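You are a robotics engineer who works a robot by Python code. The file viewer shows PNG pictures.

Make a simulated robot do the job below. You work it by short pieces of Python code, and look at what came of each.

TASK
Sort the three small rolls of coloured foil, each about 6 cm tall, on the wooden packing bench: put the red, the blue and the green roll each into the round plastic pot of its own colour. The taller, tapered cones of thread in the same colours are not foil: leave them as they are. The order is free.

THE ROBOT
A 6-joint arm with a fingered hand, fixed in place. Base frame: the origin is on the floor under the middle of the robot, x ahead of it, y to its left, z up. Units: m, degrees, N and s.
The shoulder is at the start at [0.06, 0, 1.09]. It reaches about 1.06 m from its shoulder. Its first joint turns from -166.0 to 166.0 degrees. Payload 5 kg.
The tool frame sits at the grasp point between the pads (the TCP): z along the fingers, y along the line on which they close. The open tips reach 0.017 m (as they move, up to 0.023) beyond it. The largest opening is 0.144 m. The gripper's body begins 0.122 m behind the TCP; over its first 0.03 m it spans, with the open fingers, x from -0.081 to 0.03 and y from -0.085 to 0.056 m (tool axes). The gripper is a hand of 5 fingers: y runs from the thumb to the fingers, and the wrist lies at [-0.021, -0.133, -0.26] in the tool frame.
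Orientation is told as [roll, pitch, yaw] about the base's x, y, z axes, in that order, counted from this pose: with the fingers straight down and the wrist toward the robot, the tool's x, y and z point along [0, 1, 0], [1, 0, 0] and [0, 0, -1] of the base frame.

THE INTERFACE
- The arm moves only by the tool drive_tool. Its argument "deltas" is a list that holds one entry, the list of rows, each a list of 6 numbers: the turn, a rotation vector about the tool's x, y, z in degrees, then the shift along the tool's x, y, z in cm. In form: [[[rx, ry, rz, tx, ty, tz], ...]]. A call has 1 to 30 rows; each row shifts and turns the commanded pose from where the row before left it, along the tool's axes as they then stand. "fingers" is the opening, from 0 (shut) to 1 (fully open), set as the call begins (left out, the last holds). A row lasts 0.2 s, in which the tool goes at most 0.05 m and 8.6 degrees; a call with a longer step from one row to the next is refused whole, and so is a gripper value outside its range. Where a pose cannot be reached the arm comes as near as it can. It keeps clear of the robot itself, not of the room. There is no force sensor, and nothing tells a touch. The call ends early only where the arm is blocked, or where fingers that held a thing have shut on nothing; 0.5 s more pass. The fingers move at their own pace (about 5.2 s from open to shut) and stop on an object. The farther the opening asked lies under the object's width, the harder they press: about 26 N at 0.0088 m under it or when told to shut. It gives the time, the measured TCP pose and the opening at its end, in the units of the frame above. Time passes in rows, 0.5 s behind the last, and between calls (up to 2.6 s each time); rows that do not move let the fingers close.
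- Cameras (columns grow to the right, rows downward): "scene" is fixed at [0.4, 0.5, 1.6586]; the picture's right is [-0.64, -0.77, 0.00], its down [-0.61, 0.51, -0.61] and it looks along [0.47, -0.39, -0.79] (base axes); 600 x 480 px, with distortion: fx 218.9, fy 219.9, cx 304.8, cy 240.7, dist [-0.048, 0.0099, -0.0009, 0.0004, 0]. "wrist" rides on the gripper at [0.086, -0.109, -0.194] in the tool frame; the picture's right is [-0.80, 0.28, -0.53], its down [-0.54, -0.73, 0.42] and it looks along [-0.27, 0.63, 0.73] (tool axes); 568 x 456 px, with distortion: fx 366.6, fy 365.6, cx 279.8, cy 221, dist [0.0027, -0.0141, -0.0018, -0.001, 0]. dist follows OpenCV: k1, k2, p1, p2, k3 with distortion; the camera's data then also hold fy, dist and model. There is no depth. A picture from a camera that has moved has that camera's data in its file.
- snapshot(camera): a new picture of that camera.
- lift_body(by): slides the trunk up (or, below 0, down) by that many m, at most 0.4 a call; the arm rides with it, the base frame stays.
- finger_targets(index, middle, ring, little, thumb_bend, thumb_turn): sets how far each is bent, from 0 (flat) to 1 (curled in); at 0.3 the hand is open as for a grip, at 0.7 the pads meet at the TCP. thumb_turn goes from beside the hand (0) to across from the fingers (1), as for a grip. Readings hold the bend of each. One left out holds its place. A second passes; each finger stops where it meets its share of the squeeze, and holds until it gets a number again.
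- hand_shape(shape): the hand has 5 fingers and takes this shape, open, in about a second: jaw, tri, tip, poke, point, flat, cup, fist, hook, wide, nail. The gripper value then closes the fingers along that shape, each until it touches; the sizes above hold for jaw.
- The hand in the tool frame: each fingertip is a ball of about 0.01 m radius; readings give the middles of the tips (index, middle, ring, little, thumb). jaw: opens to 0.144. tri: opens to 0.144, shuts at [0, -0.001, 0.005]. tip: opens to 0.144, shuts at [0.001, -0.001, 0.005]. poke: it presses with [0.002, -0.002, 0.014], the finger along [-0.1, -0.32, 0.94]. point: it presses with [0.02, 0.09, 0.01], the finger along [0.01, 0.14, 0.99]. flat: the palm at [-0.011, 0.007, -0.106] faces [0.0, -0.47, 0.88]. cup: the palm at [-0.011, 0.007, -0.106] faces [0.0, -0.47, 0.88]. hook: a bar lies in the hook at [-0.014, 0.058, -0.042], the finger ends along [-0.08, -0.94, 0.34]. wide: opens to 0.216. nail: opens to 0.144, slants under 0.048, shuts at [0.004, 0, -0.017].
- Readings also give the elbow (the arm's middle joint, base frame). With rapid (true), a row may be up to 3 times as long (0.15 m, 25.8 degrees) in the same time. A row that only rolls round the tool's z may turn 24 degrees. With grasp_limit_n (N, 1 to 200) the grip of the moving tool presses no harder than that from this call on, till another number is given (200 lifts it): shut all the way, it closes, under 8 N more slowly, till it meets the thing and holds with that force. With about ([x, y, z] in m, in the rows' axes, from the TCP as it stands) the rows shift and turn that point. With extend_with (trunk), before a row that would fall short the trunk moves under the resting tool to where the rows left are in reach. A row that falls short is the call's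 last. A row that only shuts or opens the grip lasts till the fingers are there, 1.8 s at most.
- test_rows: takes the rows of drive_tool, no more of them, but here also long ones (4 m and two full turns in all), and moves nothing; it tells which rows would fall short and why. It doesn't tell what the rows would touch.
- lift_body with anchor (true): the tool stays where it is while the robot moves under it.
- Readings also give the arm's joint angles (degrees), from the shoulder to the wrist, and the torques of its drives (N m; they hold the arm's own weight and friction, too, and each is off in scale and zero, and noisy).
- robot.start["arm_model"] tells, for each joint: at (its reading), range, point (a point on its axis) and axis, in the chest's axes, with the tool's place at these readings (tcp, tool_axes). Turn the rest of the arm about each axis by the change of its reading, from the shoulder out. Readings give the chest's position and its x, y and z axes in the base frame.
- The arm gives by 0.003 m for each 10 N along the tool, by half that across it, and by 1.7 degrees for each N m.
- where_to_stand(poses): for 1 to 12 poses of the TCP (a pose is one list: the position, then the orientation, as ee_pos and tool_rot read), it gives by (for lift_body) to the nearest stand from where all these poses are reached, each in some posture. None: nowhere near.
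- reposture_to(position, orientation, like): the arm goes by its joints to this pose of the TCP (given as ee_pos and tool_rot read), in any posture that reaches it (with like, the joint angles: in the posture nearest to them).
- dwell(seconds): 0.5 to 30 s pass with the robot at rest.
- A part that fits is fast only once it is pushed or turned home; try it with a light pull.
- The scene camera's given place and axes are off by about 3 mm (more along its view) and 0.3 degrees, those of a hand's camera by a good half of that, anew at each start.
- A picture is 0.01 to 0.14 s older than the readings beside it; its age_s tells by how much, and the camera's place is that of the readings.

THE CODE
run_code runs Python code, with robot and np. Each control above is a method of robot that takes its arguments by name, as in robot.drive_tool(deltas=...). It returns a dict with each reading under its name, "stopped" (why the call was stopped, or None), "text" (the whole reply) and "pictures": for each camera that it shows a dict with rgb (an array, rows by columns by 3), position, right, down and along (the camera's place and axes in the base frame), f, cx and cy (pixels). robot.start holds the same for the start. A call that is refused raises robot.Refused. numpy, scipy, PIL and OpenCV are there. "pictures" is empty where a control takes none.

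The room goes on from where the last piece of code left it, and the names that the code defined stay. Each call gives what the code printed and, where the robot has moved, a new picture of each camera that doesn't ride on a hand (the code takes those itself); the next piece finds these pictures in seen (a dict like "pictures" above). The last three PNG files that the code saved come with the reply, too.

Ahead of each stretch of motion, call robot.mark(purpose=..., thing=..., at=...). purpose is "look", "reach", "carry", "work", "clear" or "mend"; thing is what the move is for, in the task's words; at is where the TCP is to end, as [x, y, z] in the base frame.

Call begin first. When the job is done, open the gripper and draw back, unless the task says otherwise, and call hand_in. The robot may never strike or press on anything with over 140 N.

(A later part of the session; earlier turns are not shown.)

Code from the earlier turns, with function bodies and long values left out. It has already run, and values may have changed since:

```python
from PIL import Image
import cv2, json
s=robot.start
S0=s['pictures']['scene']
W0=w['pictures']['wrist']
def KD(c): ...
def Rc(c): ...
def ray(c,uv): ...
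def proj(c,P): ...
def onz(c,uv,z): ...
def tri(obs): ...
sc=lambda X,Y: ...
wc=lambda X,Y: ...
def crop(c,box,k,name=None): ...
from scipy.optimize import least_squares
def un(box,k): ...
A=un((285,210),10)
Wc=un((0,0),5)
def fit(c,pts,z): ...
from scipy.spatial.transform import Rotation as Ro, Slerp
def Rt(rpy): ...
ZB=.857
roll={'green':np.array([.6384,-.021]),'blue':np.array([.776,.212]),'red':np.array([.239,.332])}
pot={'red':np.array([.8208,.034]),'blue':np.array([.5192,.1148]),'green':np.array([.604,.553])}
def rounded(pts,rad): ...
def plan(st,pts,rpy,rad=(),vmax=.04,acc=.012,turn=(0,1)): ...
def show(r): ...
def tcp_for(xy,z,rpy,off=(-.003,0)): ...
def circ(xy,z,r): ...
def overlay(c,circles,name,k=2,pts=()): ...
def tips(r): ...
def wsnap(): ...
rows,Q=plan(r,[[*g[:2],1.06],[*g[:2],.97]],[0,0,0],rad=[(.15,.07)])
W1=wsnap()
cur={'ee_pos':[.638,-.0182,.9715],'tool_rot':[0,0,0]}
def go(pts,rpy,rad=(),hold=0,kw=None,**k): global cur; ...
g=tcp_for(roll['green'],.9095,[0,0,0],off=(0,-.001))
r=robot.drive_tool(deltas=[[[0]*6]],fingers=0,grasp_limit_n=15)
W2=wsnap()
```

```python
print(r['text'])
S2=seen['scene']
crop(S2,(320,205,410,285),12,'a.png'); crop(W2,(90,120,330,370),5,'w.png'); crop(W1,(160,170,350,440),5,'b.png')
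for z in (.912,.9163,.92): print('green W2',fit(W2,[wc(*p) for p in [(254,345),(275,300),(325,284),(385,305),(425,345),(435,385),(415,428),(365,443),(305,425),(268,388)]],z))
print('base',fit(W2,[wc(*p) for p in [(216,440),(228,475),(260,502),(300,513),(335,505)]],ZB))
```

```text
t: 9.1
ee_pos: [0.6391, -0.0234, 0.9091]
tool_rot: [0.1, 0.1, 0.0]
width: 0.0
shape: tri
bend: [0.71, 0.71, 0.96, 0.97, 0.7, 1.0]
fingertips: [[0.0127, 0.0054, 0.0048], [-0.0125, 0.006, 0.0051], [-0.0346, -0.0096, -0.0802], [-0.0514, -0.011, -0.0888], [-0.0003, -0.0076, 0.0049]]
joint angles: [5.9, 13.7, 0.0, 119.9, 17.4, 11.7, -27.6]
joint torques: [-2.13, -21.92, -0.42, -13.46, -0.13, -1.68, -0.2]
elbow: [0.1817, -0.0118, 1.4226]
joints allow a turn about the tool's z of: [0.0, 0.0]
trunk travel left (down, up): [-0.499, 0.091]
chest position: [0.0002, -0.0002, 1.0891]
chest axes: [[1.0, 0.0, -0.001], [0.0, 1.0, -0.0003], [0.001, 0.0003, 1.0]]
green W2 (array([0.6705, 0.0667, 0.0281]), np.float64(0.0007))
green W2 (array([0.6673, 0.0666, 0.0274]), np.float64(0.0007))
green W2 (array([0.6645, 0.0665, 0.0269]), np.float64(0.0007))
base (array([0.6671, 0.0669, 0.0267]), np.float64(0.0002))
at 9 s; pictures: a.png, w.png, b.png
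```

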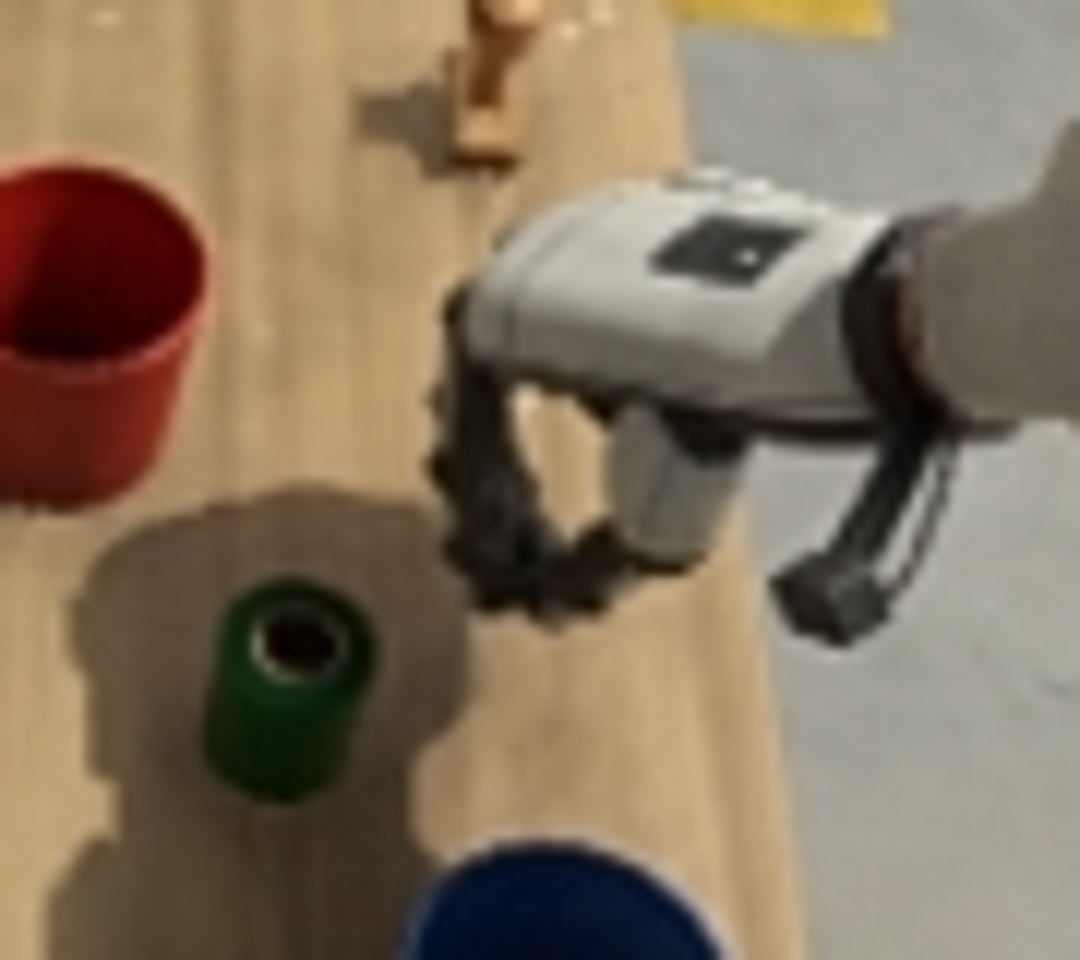

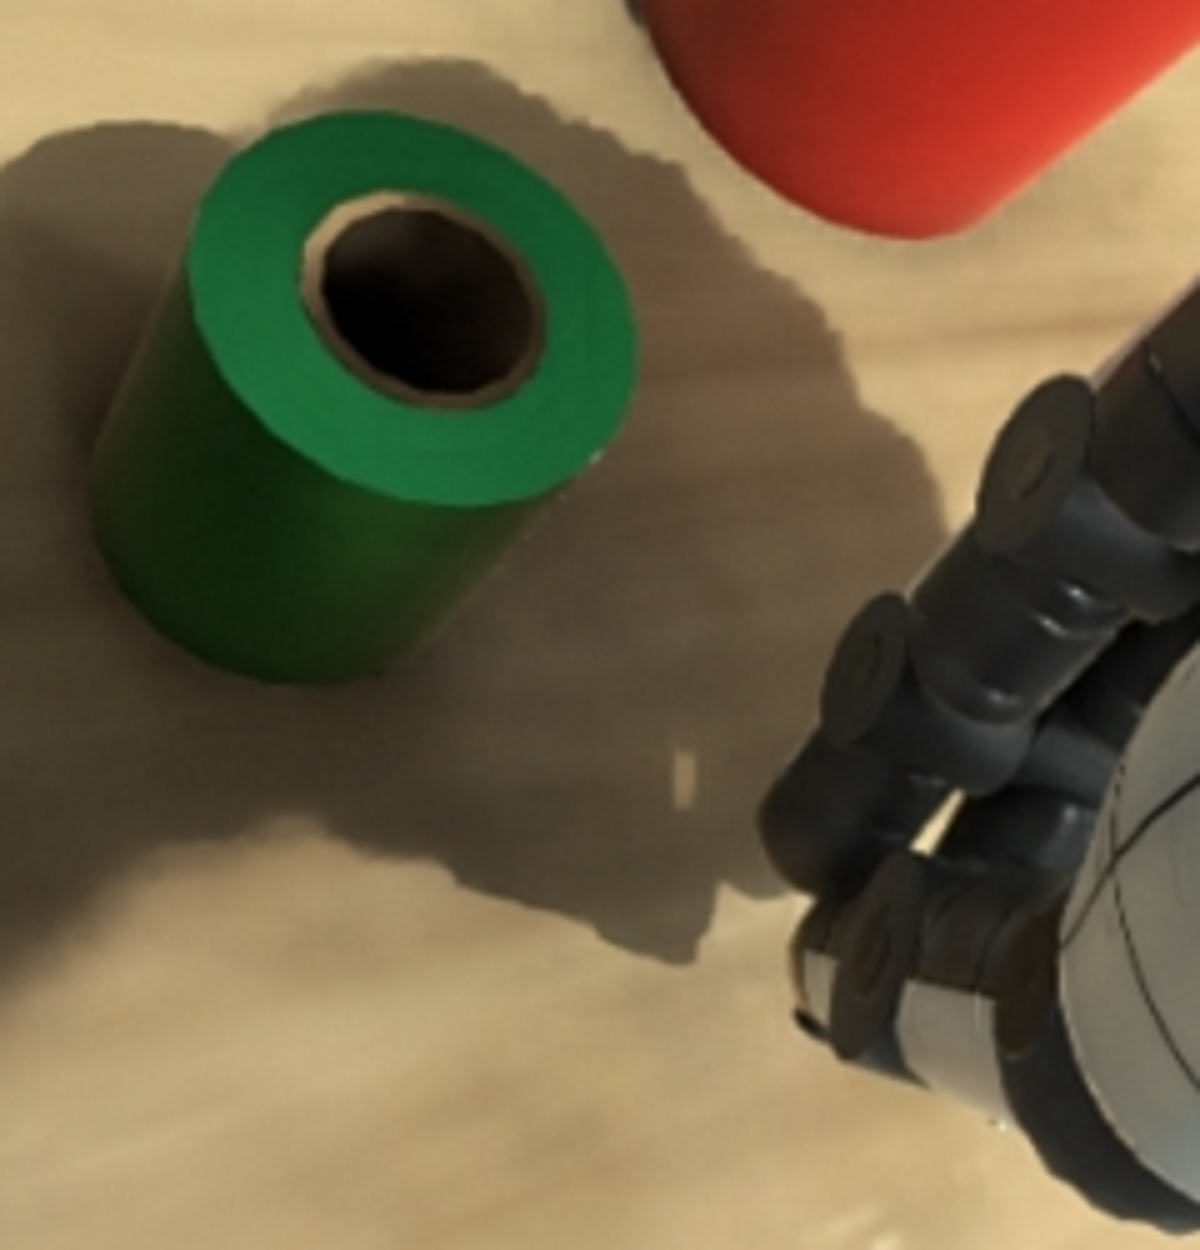

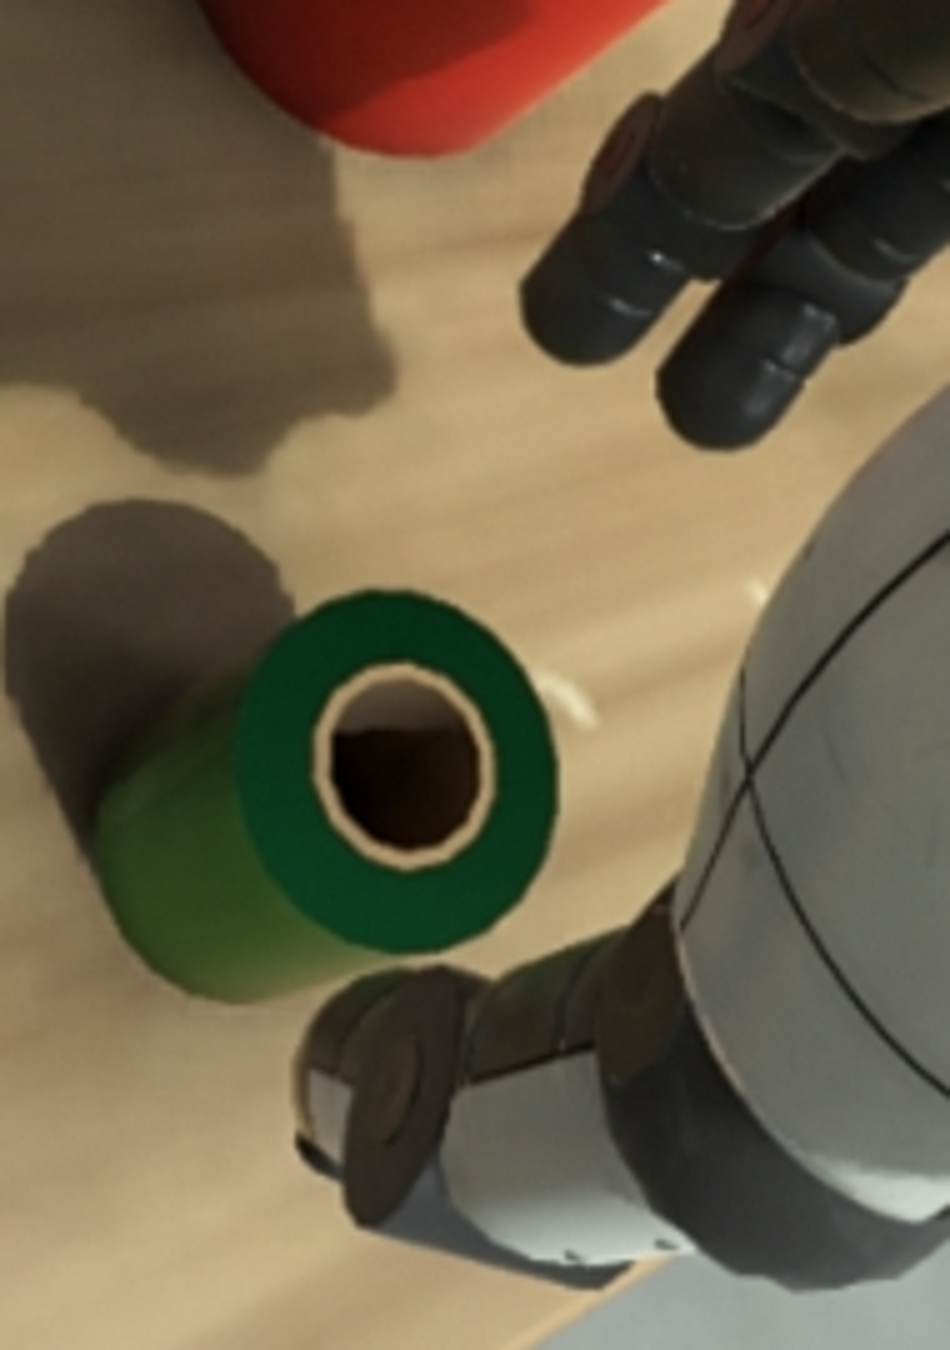

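```python
print('scene',onz(S2,un((320,205),12)(299,640),.9173))
roll['green']=np.array([.6672,.0672])
g=tcp_for(roll['green'],.905,[0,0,4],off=(0,-.0005))
robot.mark(purpose='mend',thing='green roll of foil',at=g)
c=cur['ee_pos']
r=go([[c[0],c[1],.965],[g[0],g[1],.965],[g[0],g[1],.945]],[0,0,4],rad=[(.05,.04),(.04,.02)],vmax=.014,acc=.008,kw=dict(fingers=.56))
W3=wsnap(); print(W3['position']); overlay(W3,[circ(roll['green'],.9163,.027)],'w.png',pts=tips(r))
```

```text
scene [0.66760615 0.0696358  0.9173    ]
stopped None
t 11.9
ee_pos [0.6672, 0.0685, 0.9426]
tool_rot [-0.1, -0.2, 4.1]
width 0.0811
bend [0.48, 0.48, 0.95, 0.96, 0.47, 1.0]
fingertips [[0.0125, 0.0504, 0.0051], [-0.0129, 0.0497, 0.0054], [-0.0352, -0.0103, -0.0789], [-0.0518, -0.0114, -0.0876], [-0.0002, -0.0517, 0.005]]
joint angles [-4.5, 14.5, 0.0, 112.8, -5.6, 18.1, -3.4]
joint torques [-1.78, -23.66, -0.35, -14.13, -0.23, -1.98, -0.26]
elbow [0.187, 0.0077, 1.4222]
chest position [0.0003, 0.0001, 1.0891]
rows 12 err [-0.0005  0.0013 -0.0024]
[0.5536 0.1482 1.1378]
at 12 s; pictures: scene, w.png
```

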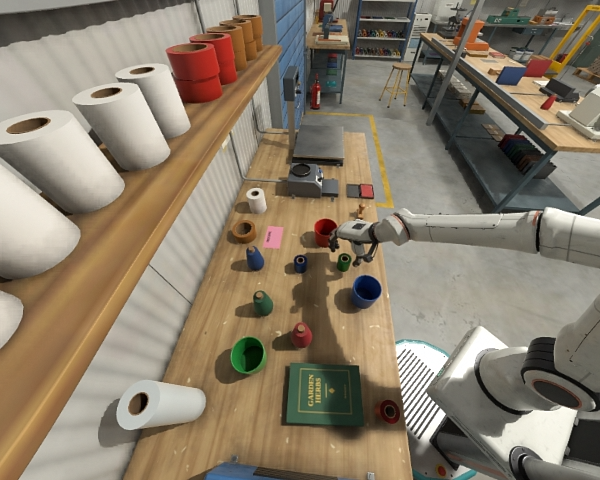

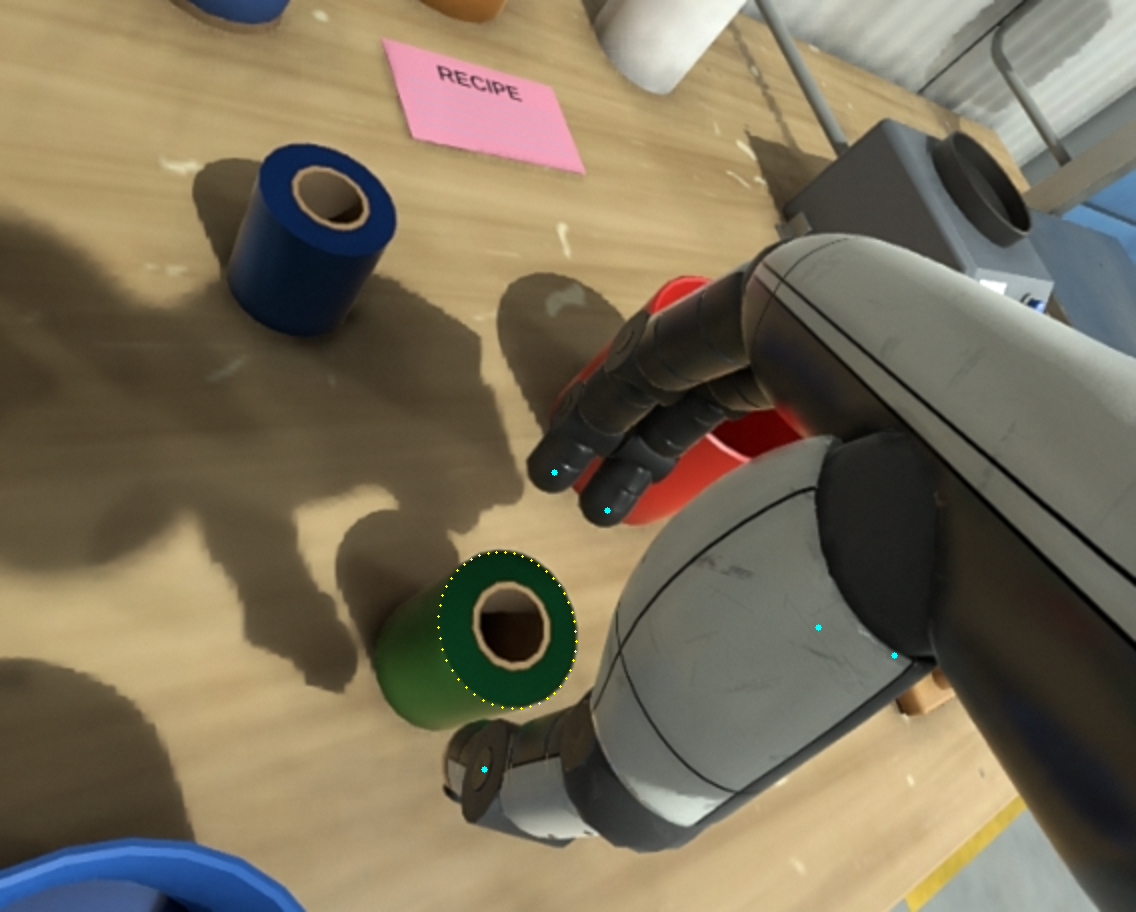

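```python
r=go([g],[0,0,4],acc=.008,kw=dict(fingers=.48))
W4=wsnap(); print(W4['position']); overlay(W4,[circ(roll['green'],.9163,.027)],'w.png',k=5,pts=tips(r))
Image.open('w.png').crop((900,900,1900,2150)).save('w.png')
crop(seen['scene'],(315,215,395,290),12,'a.png')
```

```text
stopped None
t 13.2
ee_pos [0.668, 0.0666, 0.9035]
tool_rot [-0.1, -0.2, 4.1]
width 0.069
bend [0.51, 0.51, 0.95, 0.96, 0.51, 1.0]
fingertips [[0.0121, 0.0454, 0.0049], [-0.0114, 0.0451, 0.0046], [-0.0354, -0.0102, -0.0785], [-0.0517, -0.011, -0.0879], [-0.0007, -0.0452, 0.0042]]
joint angles [-4.3, 18.2, 0.0, 114.3, -4.0, 12.1, -1.9]
joint torques [-1.96, -24.28, -0.38, -13.42, -0.38, -2.01, -0.19]
elbow [0.2079, 0.0121, 1.4139]
chest position [0.0003, 0.0001, 1.0892]
rows 4 err [ 0.0003 -0.0006 -0.0015]
[0.5532 0.1467 1.0996]
at 13 s; pictures: scene, w.png, a.png
```

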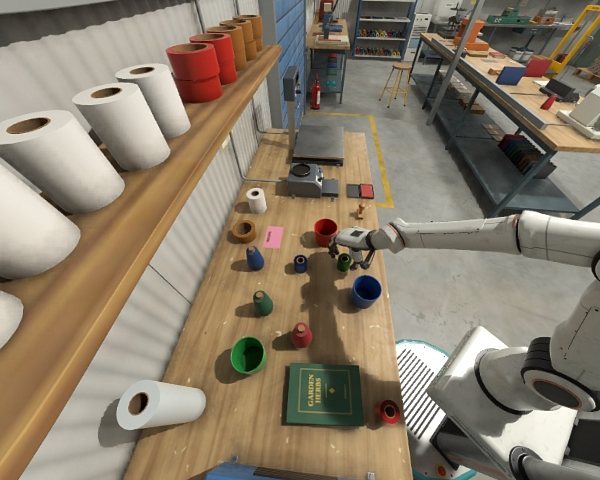

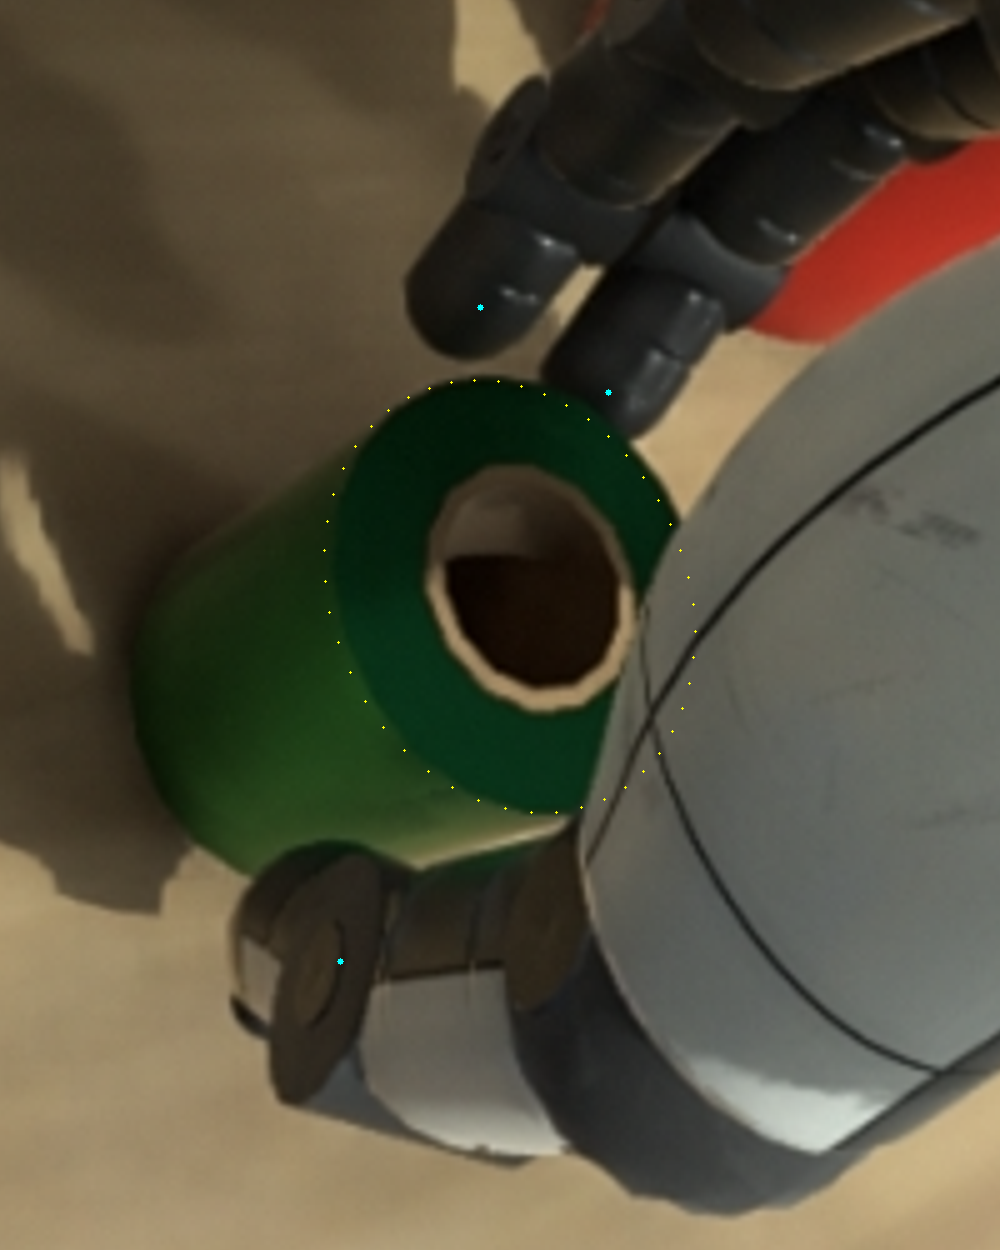

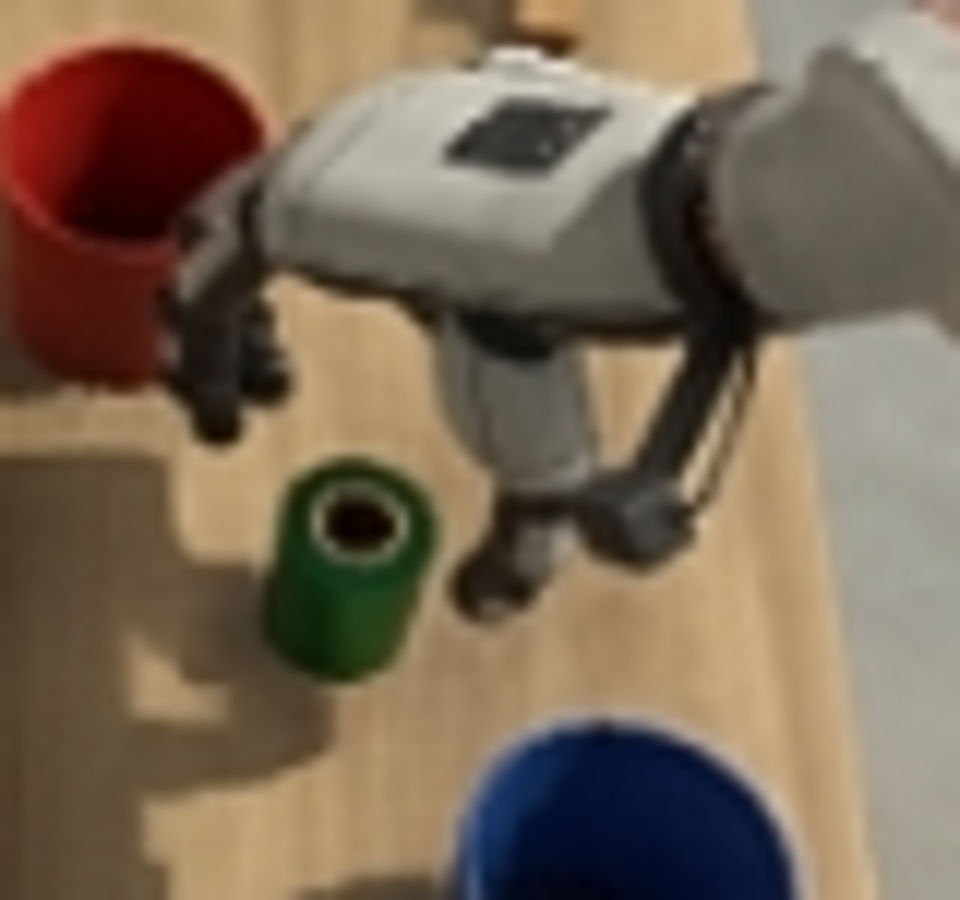

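```python
crop(seen['scene'],(315,215,395,290),12,'a.png')
r=robot.drive_tool(deltas=[[[0]*6]],fingers=.31,grasp_limit_n=5); show(r)
W5=wsnap(); print(W5['position']); overlay(W5,[circ(roll['green'],.9163,.027)],'w.png',k=5,pts=tips(r))
Image.open('w.png').crop((900,900,1900,2150)).save('w.png')
def ssnap(): return robot.snapshot(camera='scene')['pictures']['scene']
crop(ssnap(),(315,215,395,290),12,'b.png')
```

```text
stopped None
t 14.5
ee_pos [0.6677, 0.0669, 0.9031]
tool_rot [-0.1, -0.2, 4.1]
width 0.0513
bend [0.56, 0.56, 0.99, 1.0, 0.56, 1.0]
fingertips [[0.0126, 0.035, 0.0052], [-0.0114, 0.0355, 0.0053], [-0.0345, -0.0096, -0.0876], [-0.0514, -0.0088, -0.0957], [0.0, -0.0342, 0.0029]]
joint angles [-4.4, 18.2, 0.0, 114.3, -4.2, 12.0, -1.6]
joint torques [-2.04, -23.84, -0.36, -14.06, -0.38, -1.86, -0.22]
elbow [0.2079, 0.0121, 1.4139]
chest position [0.0004, 0.0001, 1.0891]
[0.5529 0.1472 1.0992]
at 14 s; pictures: scene, a.png, w.png, b.png
```

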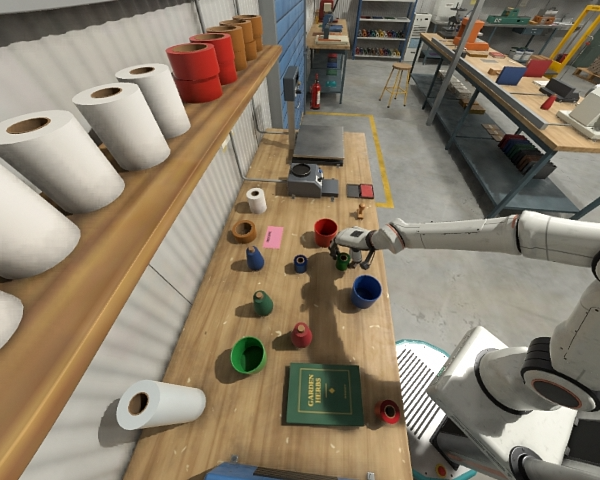

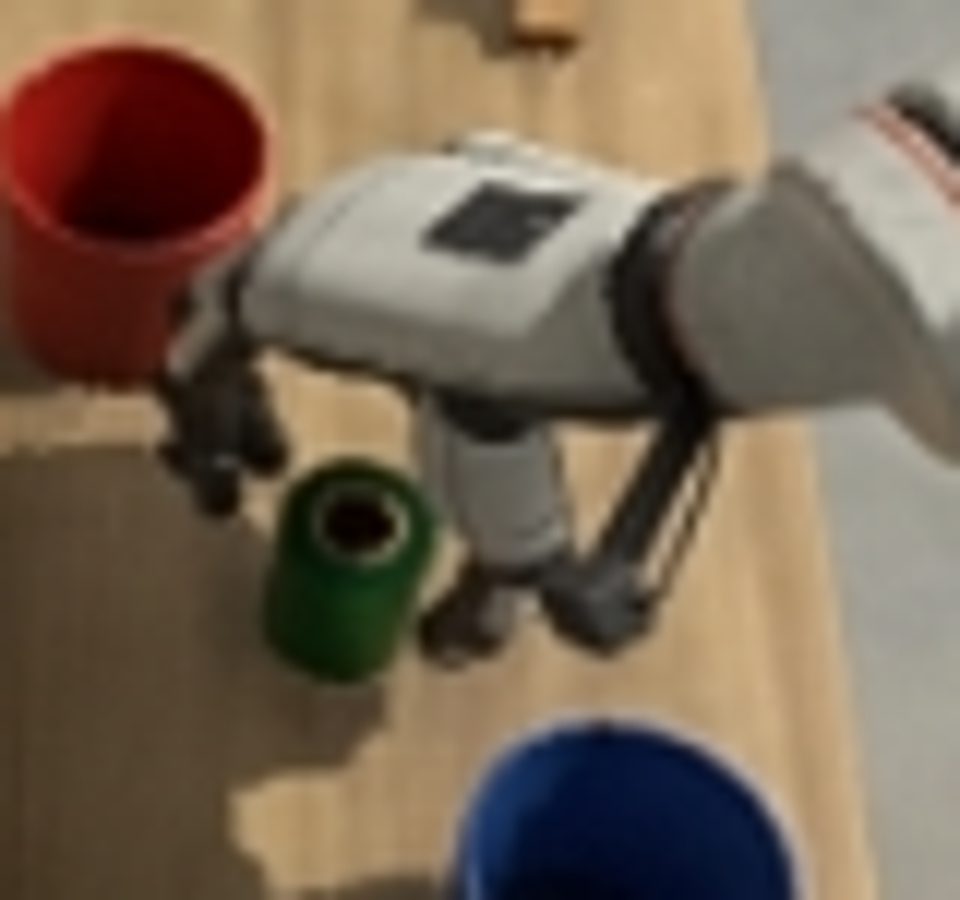

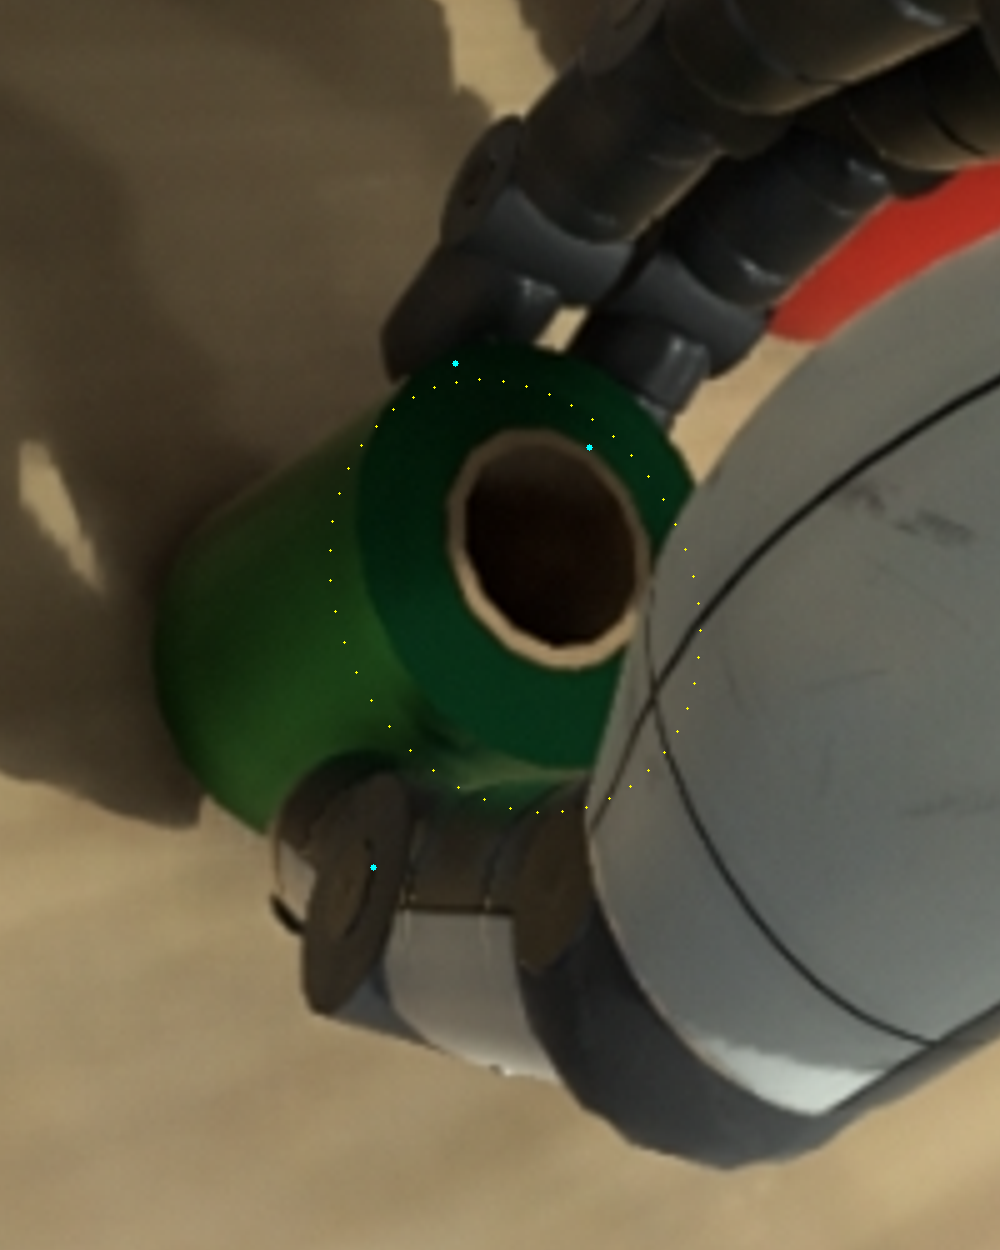

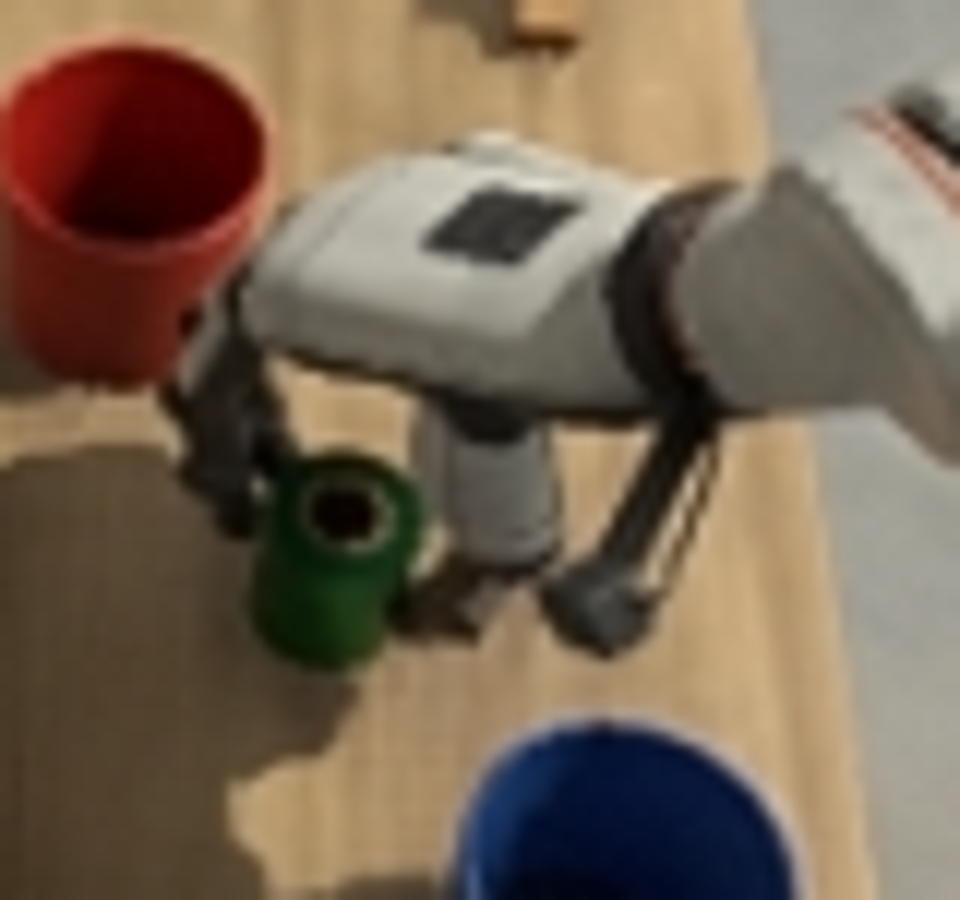

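```python
C5=un((180,180),5)
print(onz(W5,C5(550,548),.918), onz(W4,C5(533,587),.918))
robot.mark(purpose='carry',thing='green roll of foil',at=tcp_for(pot['green'],.963,[0,0,45],off=(0,.005)))
r=go([[g[0],g[1],.965]],[0,0,4],acc=.008)
W6=wsnap(); print(W6['position']); crop(W6,(180,180,380,430),5,'w.png')
```

```text
[0.67263654 0.06668663 0.918     ] [0.66707127 0.06622293 0.918     ]
stopped None
t 16.0
ee_pos [0.6674, 0.069, 0.9638]
tool_rot [-0.1, -0.2, 4.1]
width 0.0493
bend [0.56, 0.56, 1.0, 1.0, 0.57, 1.0]
fingertips [[0.0126, 0.035, 0.0052], [-0.0114, 0.0355, 0.0053], [-0.0361, -0.0065, -0.0902], [-0.0523, -0.0083, -0.098], [0.0, -0.0342, 0.0043]]
joint angles [-4.5, 12.7, 0.0, 112.0, -6.1, 21.0, -4.2]
joint torques [-2.52, -23.74, -0.31, -15.5, -0.36, -1.92, -0.17]
elbow [0.1763, 0.0086, 1.4245]
chest position [0.0003, 0.0001, 1.0891]
rows 5 err [-0.0003  0.0018 -0.0012]
[0.552  0.1469 1.1572]
at 16 s; pictures: scene, w.png
```

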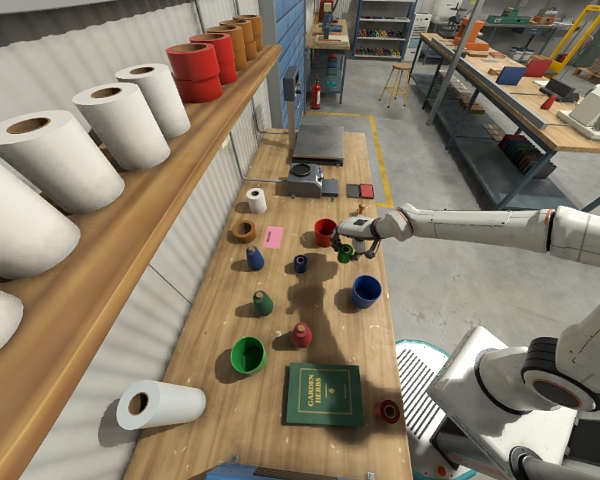

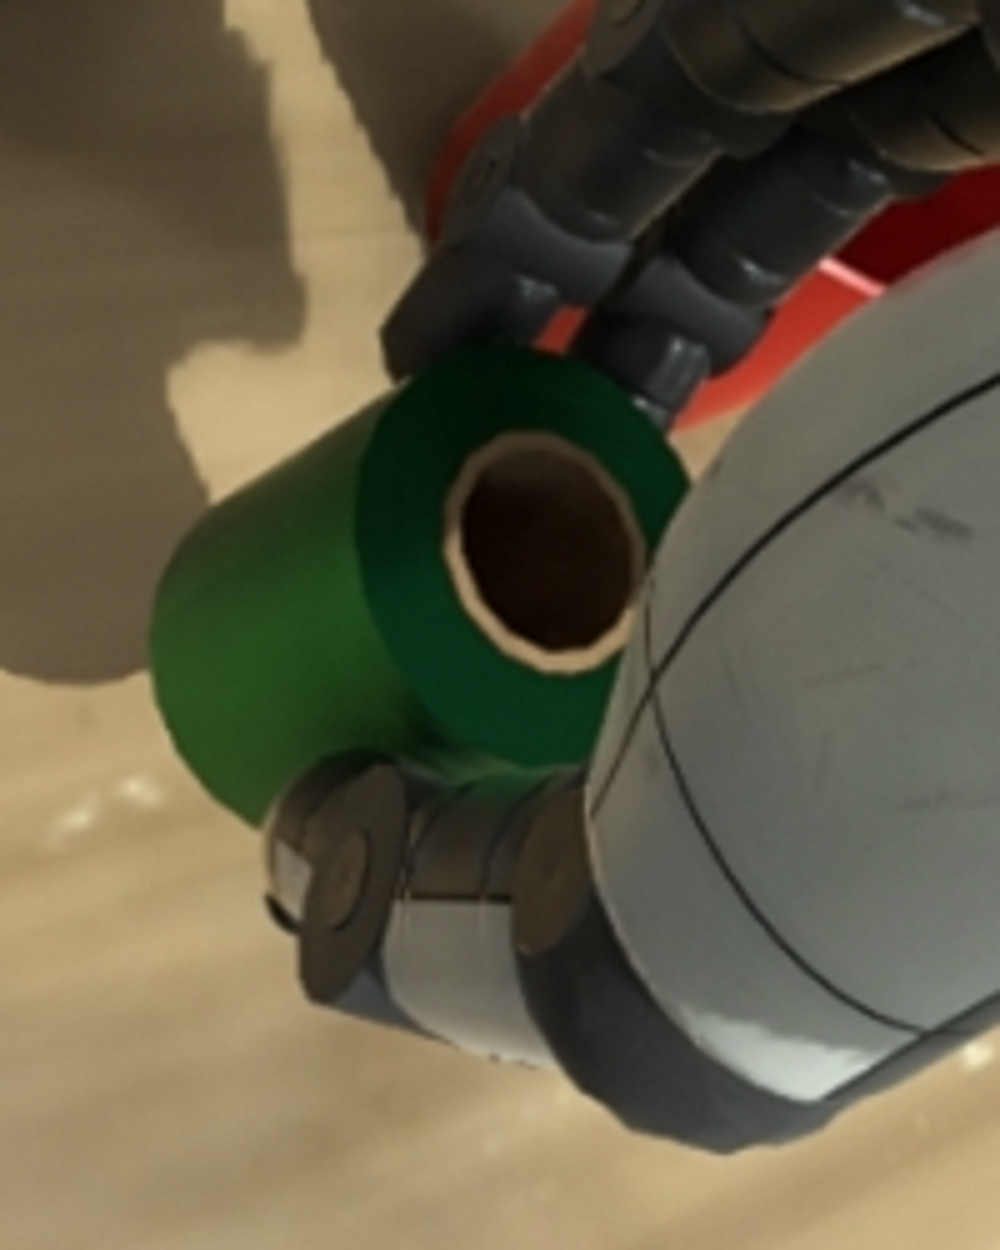

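```python
OFF=(-.0005,.004)
p=tcp_for(pot['green'],1.02,[0,0,43],off=OFF)
r=go([[g[0],g[1],1.06],[p[0],p[1],1.06],p],[0,0,43],rad=[(.09,.12),(.08,.04)],vmax=.04,acc=.008)
W7=wsnap(); print(W7['position']); overlay(W7,[circ(pot['green'],.9477,.05)],'w.png',pts=tips(r))
```

```text
stopped None
t 20.4
ee_pos [0.5992, 0.5499, 1.0176]
tool_rot [0.0, 0.2, 43.0]
width 0.0483
bend [0.56, 0.56, 1.0, 1.0, 0.57, 1.0]
fingertips [[0.0124, 0.0348, 0.0046], [-0.0122, 0.0356, 0.0061], [-0.0362, -0.0075, -0.0907], [-0.0523, -0.0083, -0.098], [0.0, -0.0342, 0.0043]]
joint angles [-44.1, 34.1, 0.0, 72.6, -12.0, 42.2, -9.1]
joint torques [-1.73, -33.86, -0.35, -16.92, -0.22, -2.05, -0.2]
elbow [0.2249, 0.1596, 1.3609]
chest position [0.0016, 0.0012, 1.0893]
rows 19 err [-0.0015 -0.0007 -0.0024]
[0.4615 0.5408 1.2132]
at 20 s; pictures: scene, w.png
```

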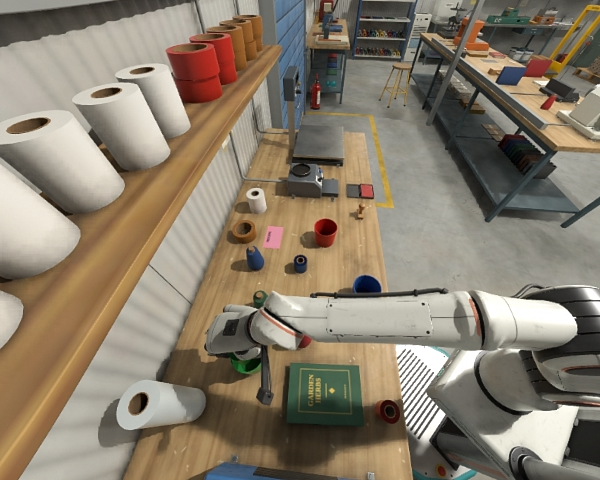

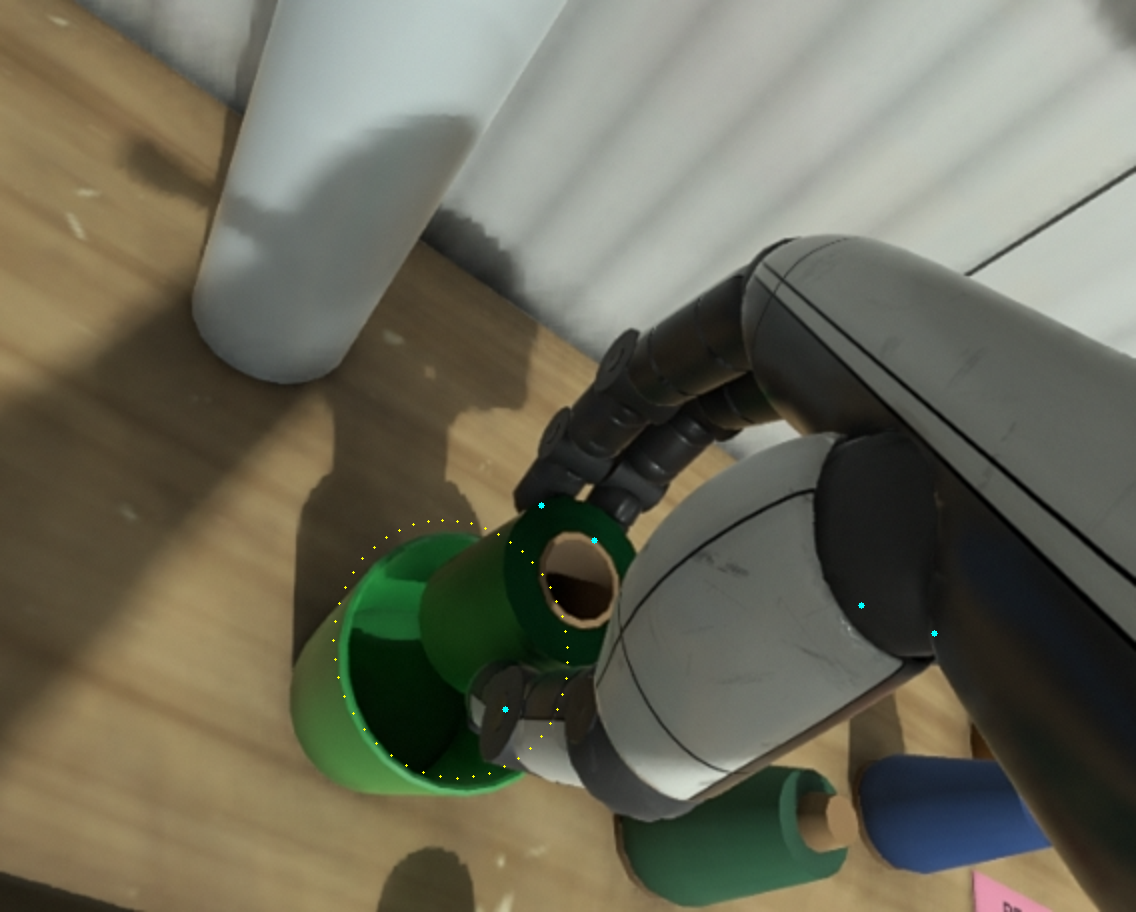

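```python
rim=[wc(*p) for p in [(478,537),(445,533),(400,547),(365,580),(343,625),(339,670),(351,720),(380,762),(420,788),(465,796),(500,789),(523,777)]]
for z in (.944,.9477,.952): print(z,fit(W7,rim,z))
print('base',fit(W7,[wc(*p) for p in [(295,670),(291,705),(300,745),(330,780),(370,794)]],ZB))
print('tcp from cam',W7['position']-Rt(r['tool_rot'])@np.array([.086,-.109,-.194]))
q=fit(W7,rim,.9477)[0]
overlay(W7,[circ(q[:2],.9477,.05),circ(q[:2],ZB,.043),circ(q[:2],.9477,.047)],'w.png',k=5)
Image.open('w.png').crop((650,1100,1750,2100)).save('w.png')
```

```text
0.944 (array([0.606 , 0.5465, 0.0509]), np.float64(0.0006))
0.9477 (array([0.604 , 0.5464, 0.0502]), np.float64(0.0006))
0.952 (array([0.6017, 0.5463, 0.0494]), np.float64(0.0006))
base (array([0.6043, 0.5463, 0.0441]), np.float64(0.0003))
tcp from cam [0.59937366 0.55177911 1.0188207 ]
at 20 s; pictures: w.png
```

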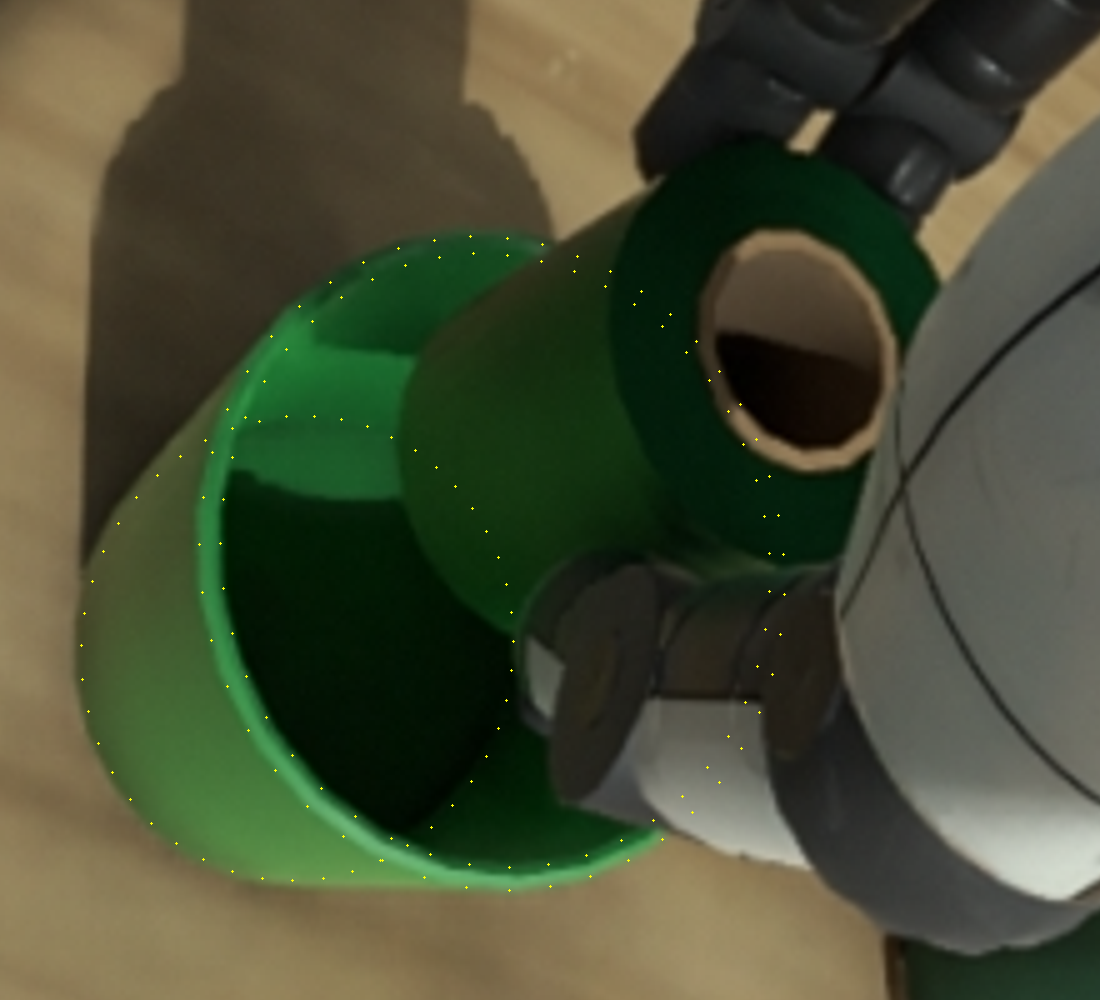

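```python
pot['green']=np.array([.604,.5465])
p=tcp_for(pot['green'],.9645,[0,0,43],off=(0,.002))
r=go([p],[0,0,43],acc=.008)
robot.mark(purpose='clear',thing='green roll of foil',at=p)
r=robot.drive_tool(deltas=[[[0]*6]],fingers=.43); show(r)
W8=wsnap(); overlay(W8,[circ(pot['green'],.9477,.05)],'w.png')
```

```text
stopped None
t 21.8
ee_pos [0.6023, 0.5455, 0.9647]
tool_rot [0.0, 0.2, 43.0]
width 0.0483
bend [0.56, 0.56, 1.0, 1.0, 0.57, 1.0]
fingertips [[0.0124, 0.0348, 0.0046], [-0.0123, 0.0356, 0.0056], [-0.0362, -0.0075, -0.0907], [-0.0523, -0.0083, -0.098], [0.0, -0.0342, 0.0043]]
joint angles [-43.6, 36.3, 0.0, 76.9, -9.5, 34.5, -7.7]
joint torques [-1.86, -33.53, -0.44, -16.34, -0.31, -2.02, -0.19]
elbow [0.2345, 0.166, 1.3511]
chest position [0.0017, 0.0012, 1.0894]
rows 5 err [-0.0002  0.0004  0.0002]
stopped None
t 23.3
ee_pos [0.6034, 0.544, 0.9662]
tool_rot [0.0, -0.3, 42.9]
width 0.0617
bend [0.53, 0.52, 0.96, 0.98, 0.54, 1.0]
fingertips [[0.0119, 0.0399, 0.0048], [-0.0121, 0.0421, 0.005], [-0.0359, -0.0083, -0.0827], [-0.0527, -0.0092, -0.0907], [0.0009, -0.0397, 0.0037]]
joint angles [-43.6, 36.2, 0.0, 76.8, -9.5, 34.5, -7.8]
joint torques [-3.07, -29.59, -0.4, -13.66, -0.06, -1.23, -0.24]
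elbow [0.2355, 0.1665, 1.3519]
chest position [0.0014, 0.0009, 1.0894]
at 23 s; pictures: scene, w.png
```

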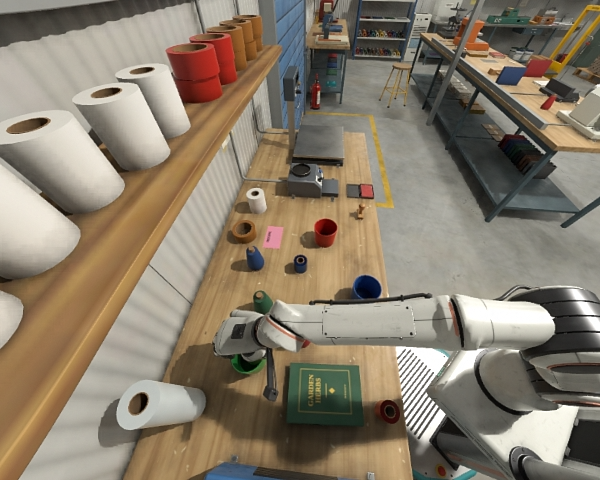

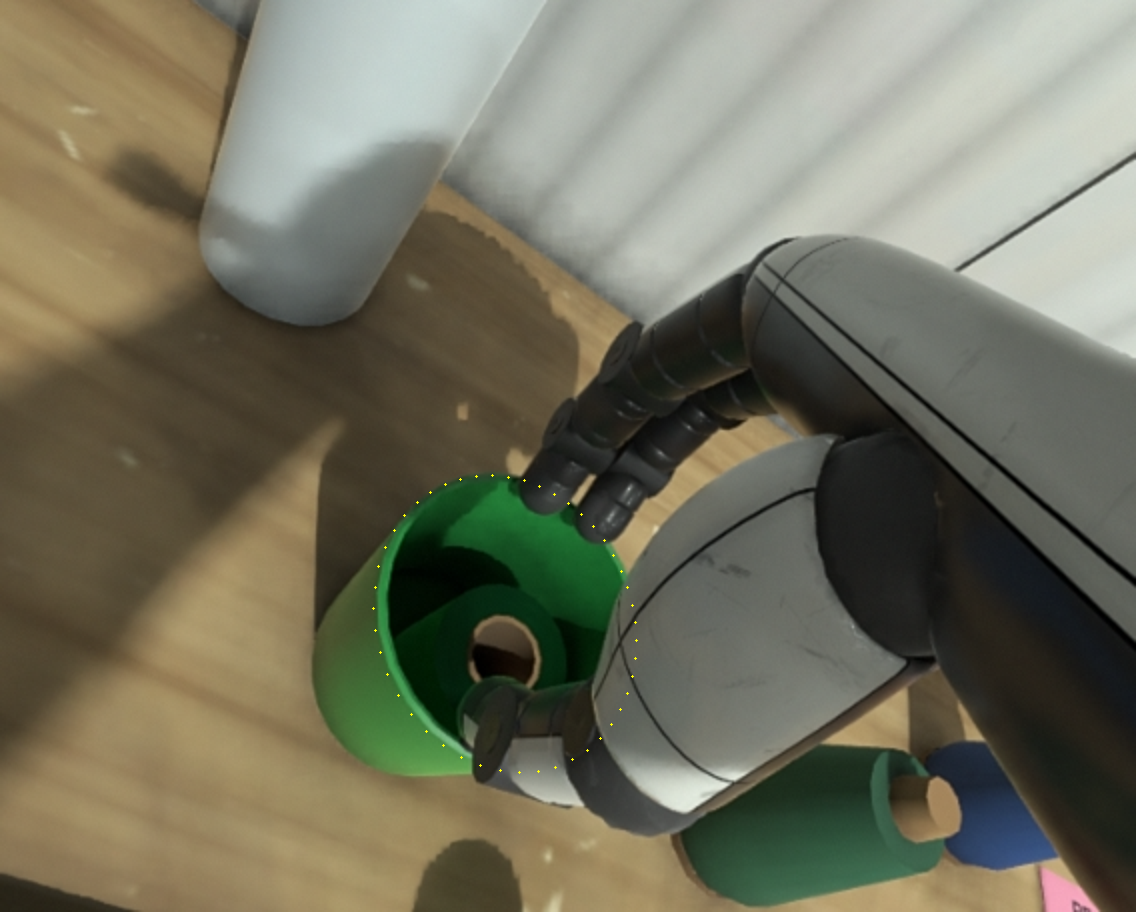

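```python
M=s['arm_model']
def fk(q):
    T=np.eye(4)
    for i in range(7):
        if i==2: continue
        a=np.array(M['axis'][i]);a/=np.linalg.norm(a);p0=np.array(M['point'][i])
        R=Ro.from_rotvec(a*np.radians(q[i]-M['at'][i])).as_matrix();J=np.eye(4);J[:3,:3]=R;J[:3,3]=p0-R@p0;T=T@J
    return T[:3,:3]@np.array(M['tcp'])+T[:3,3],T[:3,:3]@np.array(M['tool_axes']).T
def ik(p,rpy,q0,h=1.089):
    def f(q):
        P,R=fk(q); return np.r_[(P+[0,0,h]-p)*100,Ro.from_matrix(R.T@Rt(rpy)).as_rotvec()*30,q[2]]
    return least_squares(f,q0).x.round(1)
roll['red']=np.array([.239,.328])
for yaw in (-10,0,10,20,30,43):
    g=tcp_for(roll['red'],.907,[0,0,yaw],off=OFF)
    c=cur['ee_pos']
    rows,Q=plan(cur,[[c[0],c[1],1.03],[g[0],g[1],1.03],g],[0,0,yaw],rad=[(.055,.08),(.08,.06)],turn=(.1,.85))
    t=robot.test_rows(deltas=[rows])['text']
    q=np.array(r['joint angles'],float)
    for i,P in enumerate(Q):
        q=ik(P,[0,0,43+(yaw-43)*min(1,i/(len(Q)-4))],q)
    print(yaw,len(rows),q,t.split('fingertips')[0])
```

```text
-10 17 [-83.   -1.7   0.  139.4 -64.6  64.8 107.5] every row is in reach

0 17 [-82.2  -5.4   0.  143.3 -66.9  58.1 103.8] every row is in reach

10 17 [-80.5  -9.1  -0.  146.9 -68.9  50.5  99.5] every row is in reach

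20 17 [-77.6 -12.5  -0.  150.  -70.1  42.1  94.2] would fall short: row 15, 16, 17 (row 15: joint 3 at its end (1 is at the shoulder); short by 0.013 m and 0.0 degrees; the last pose is in reach with the trunk moved by -0.1 m; with extend_with the robot looks for a place from which the rows are in reach)

30 17 [-73.6 -15.5   0.  152.5 -69.8  32.7  87.2] would fall short: row 14, 15, 16, 17 (row 14: joint 3 at its end (1 is at the shoulder); short by 0.008 m and 0.0 degrees; the last pose is in reach with the trunk moved by -0.1 m; with extend_with the robot looks for a place from which the rows are in reach)

43 17 [-67.  -18.1  -0.  154.6 -63.1  19.3  71.8] would fall short: row 14, 15, 16, 17 (row 14: joint 3 at its end (1 is at the shoulder); short by 0.023 m and 0.0 degrees; the last pose is in reach with the trunk moved by -0.15 m; with extend_with the robot looks for a place from which the rows are in reach)
at 23 s; pictures: scene
```

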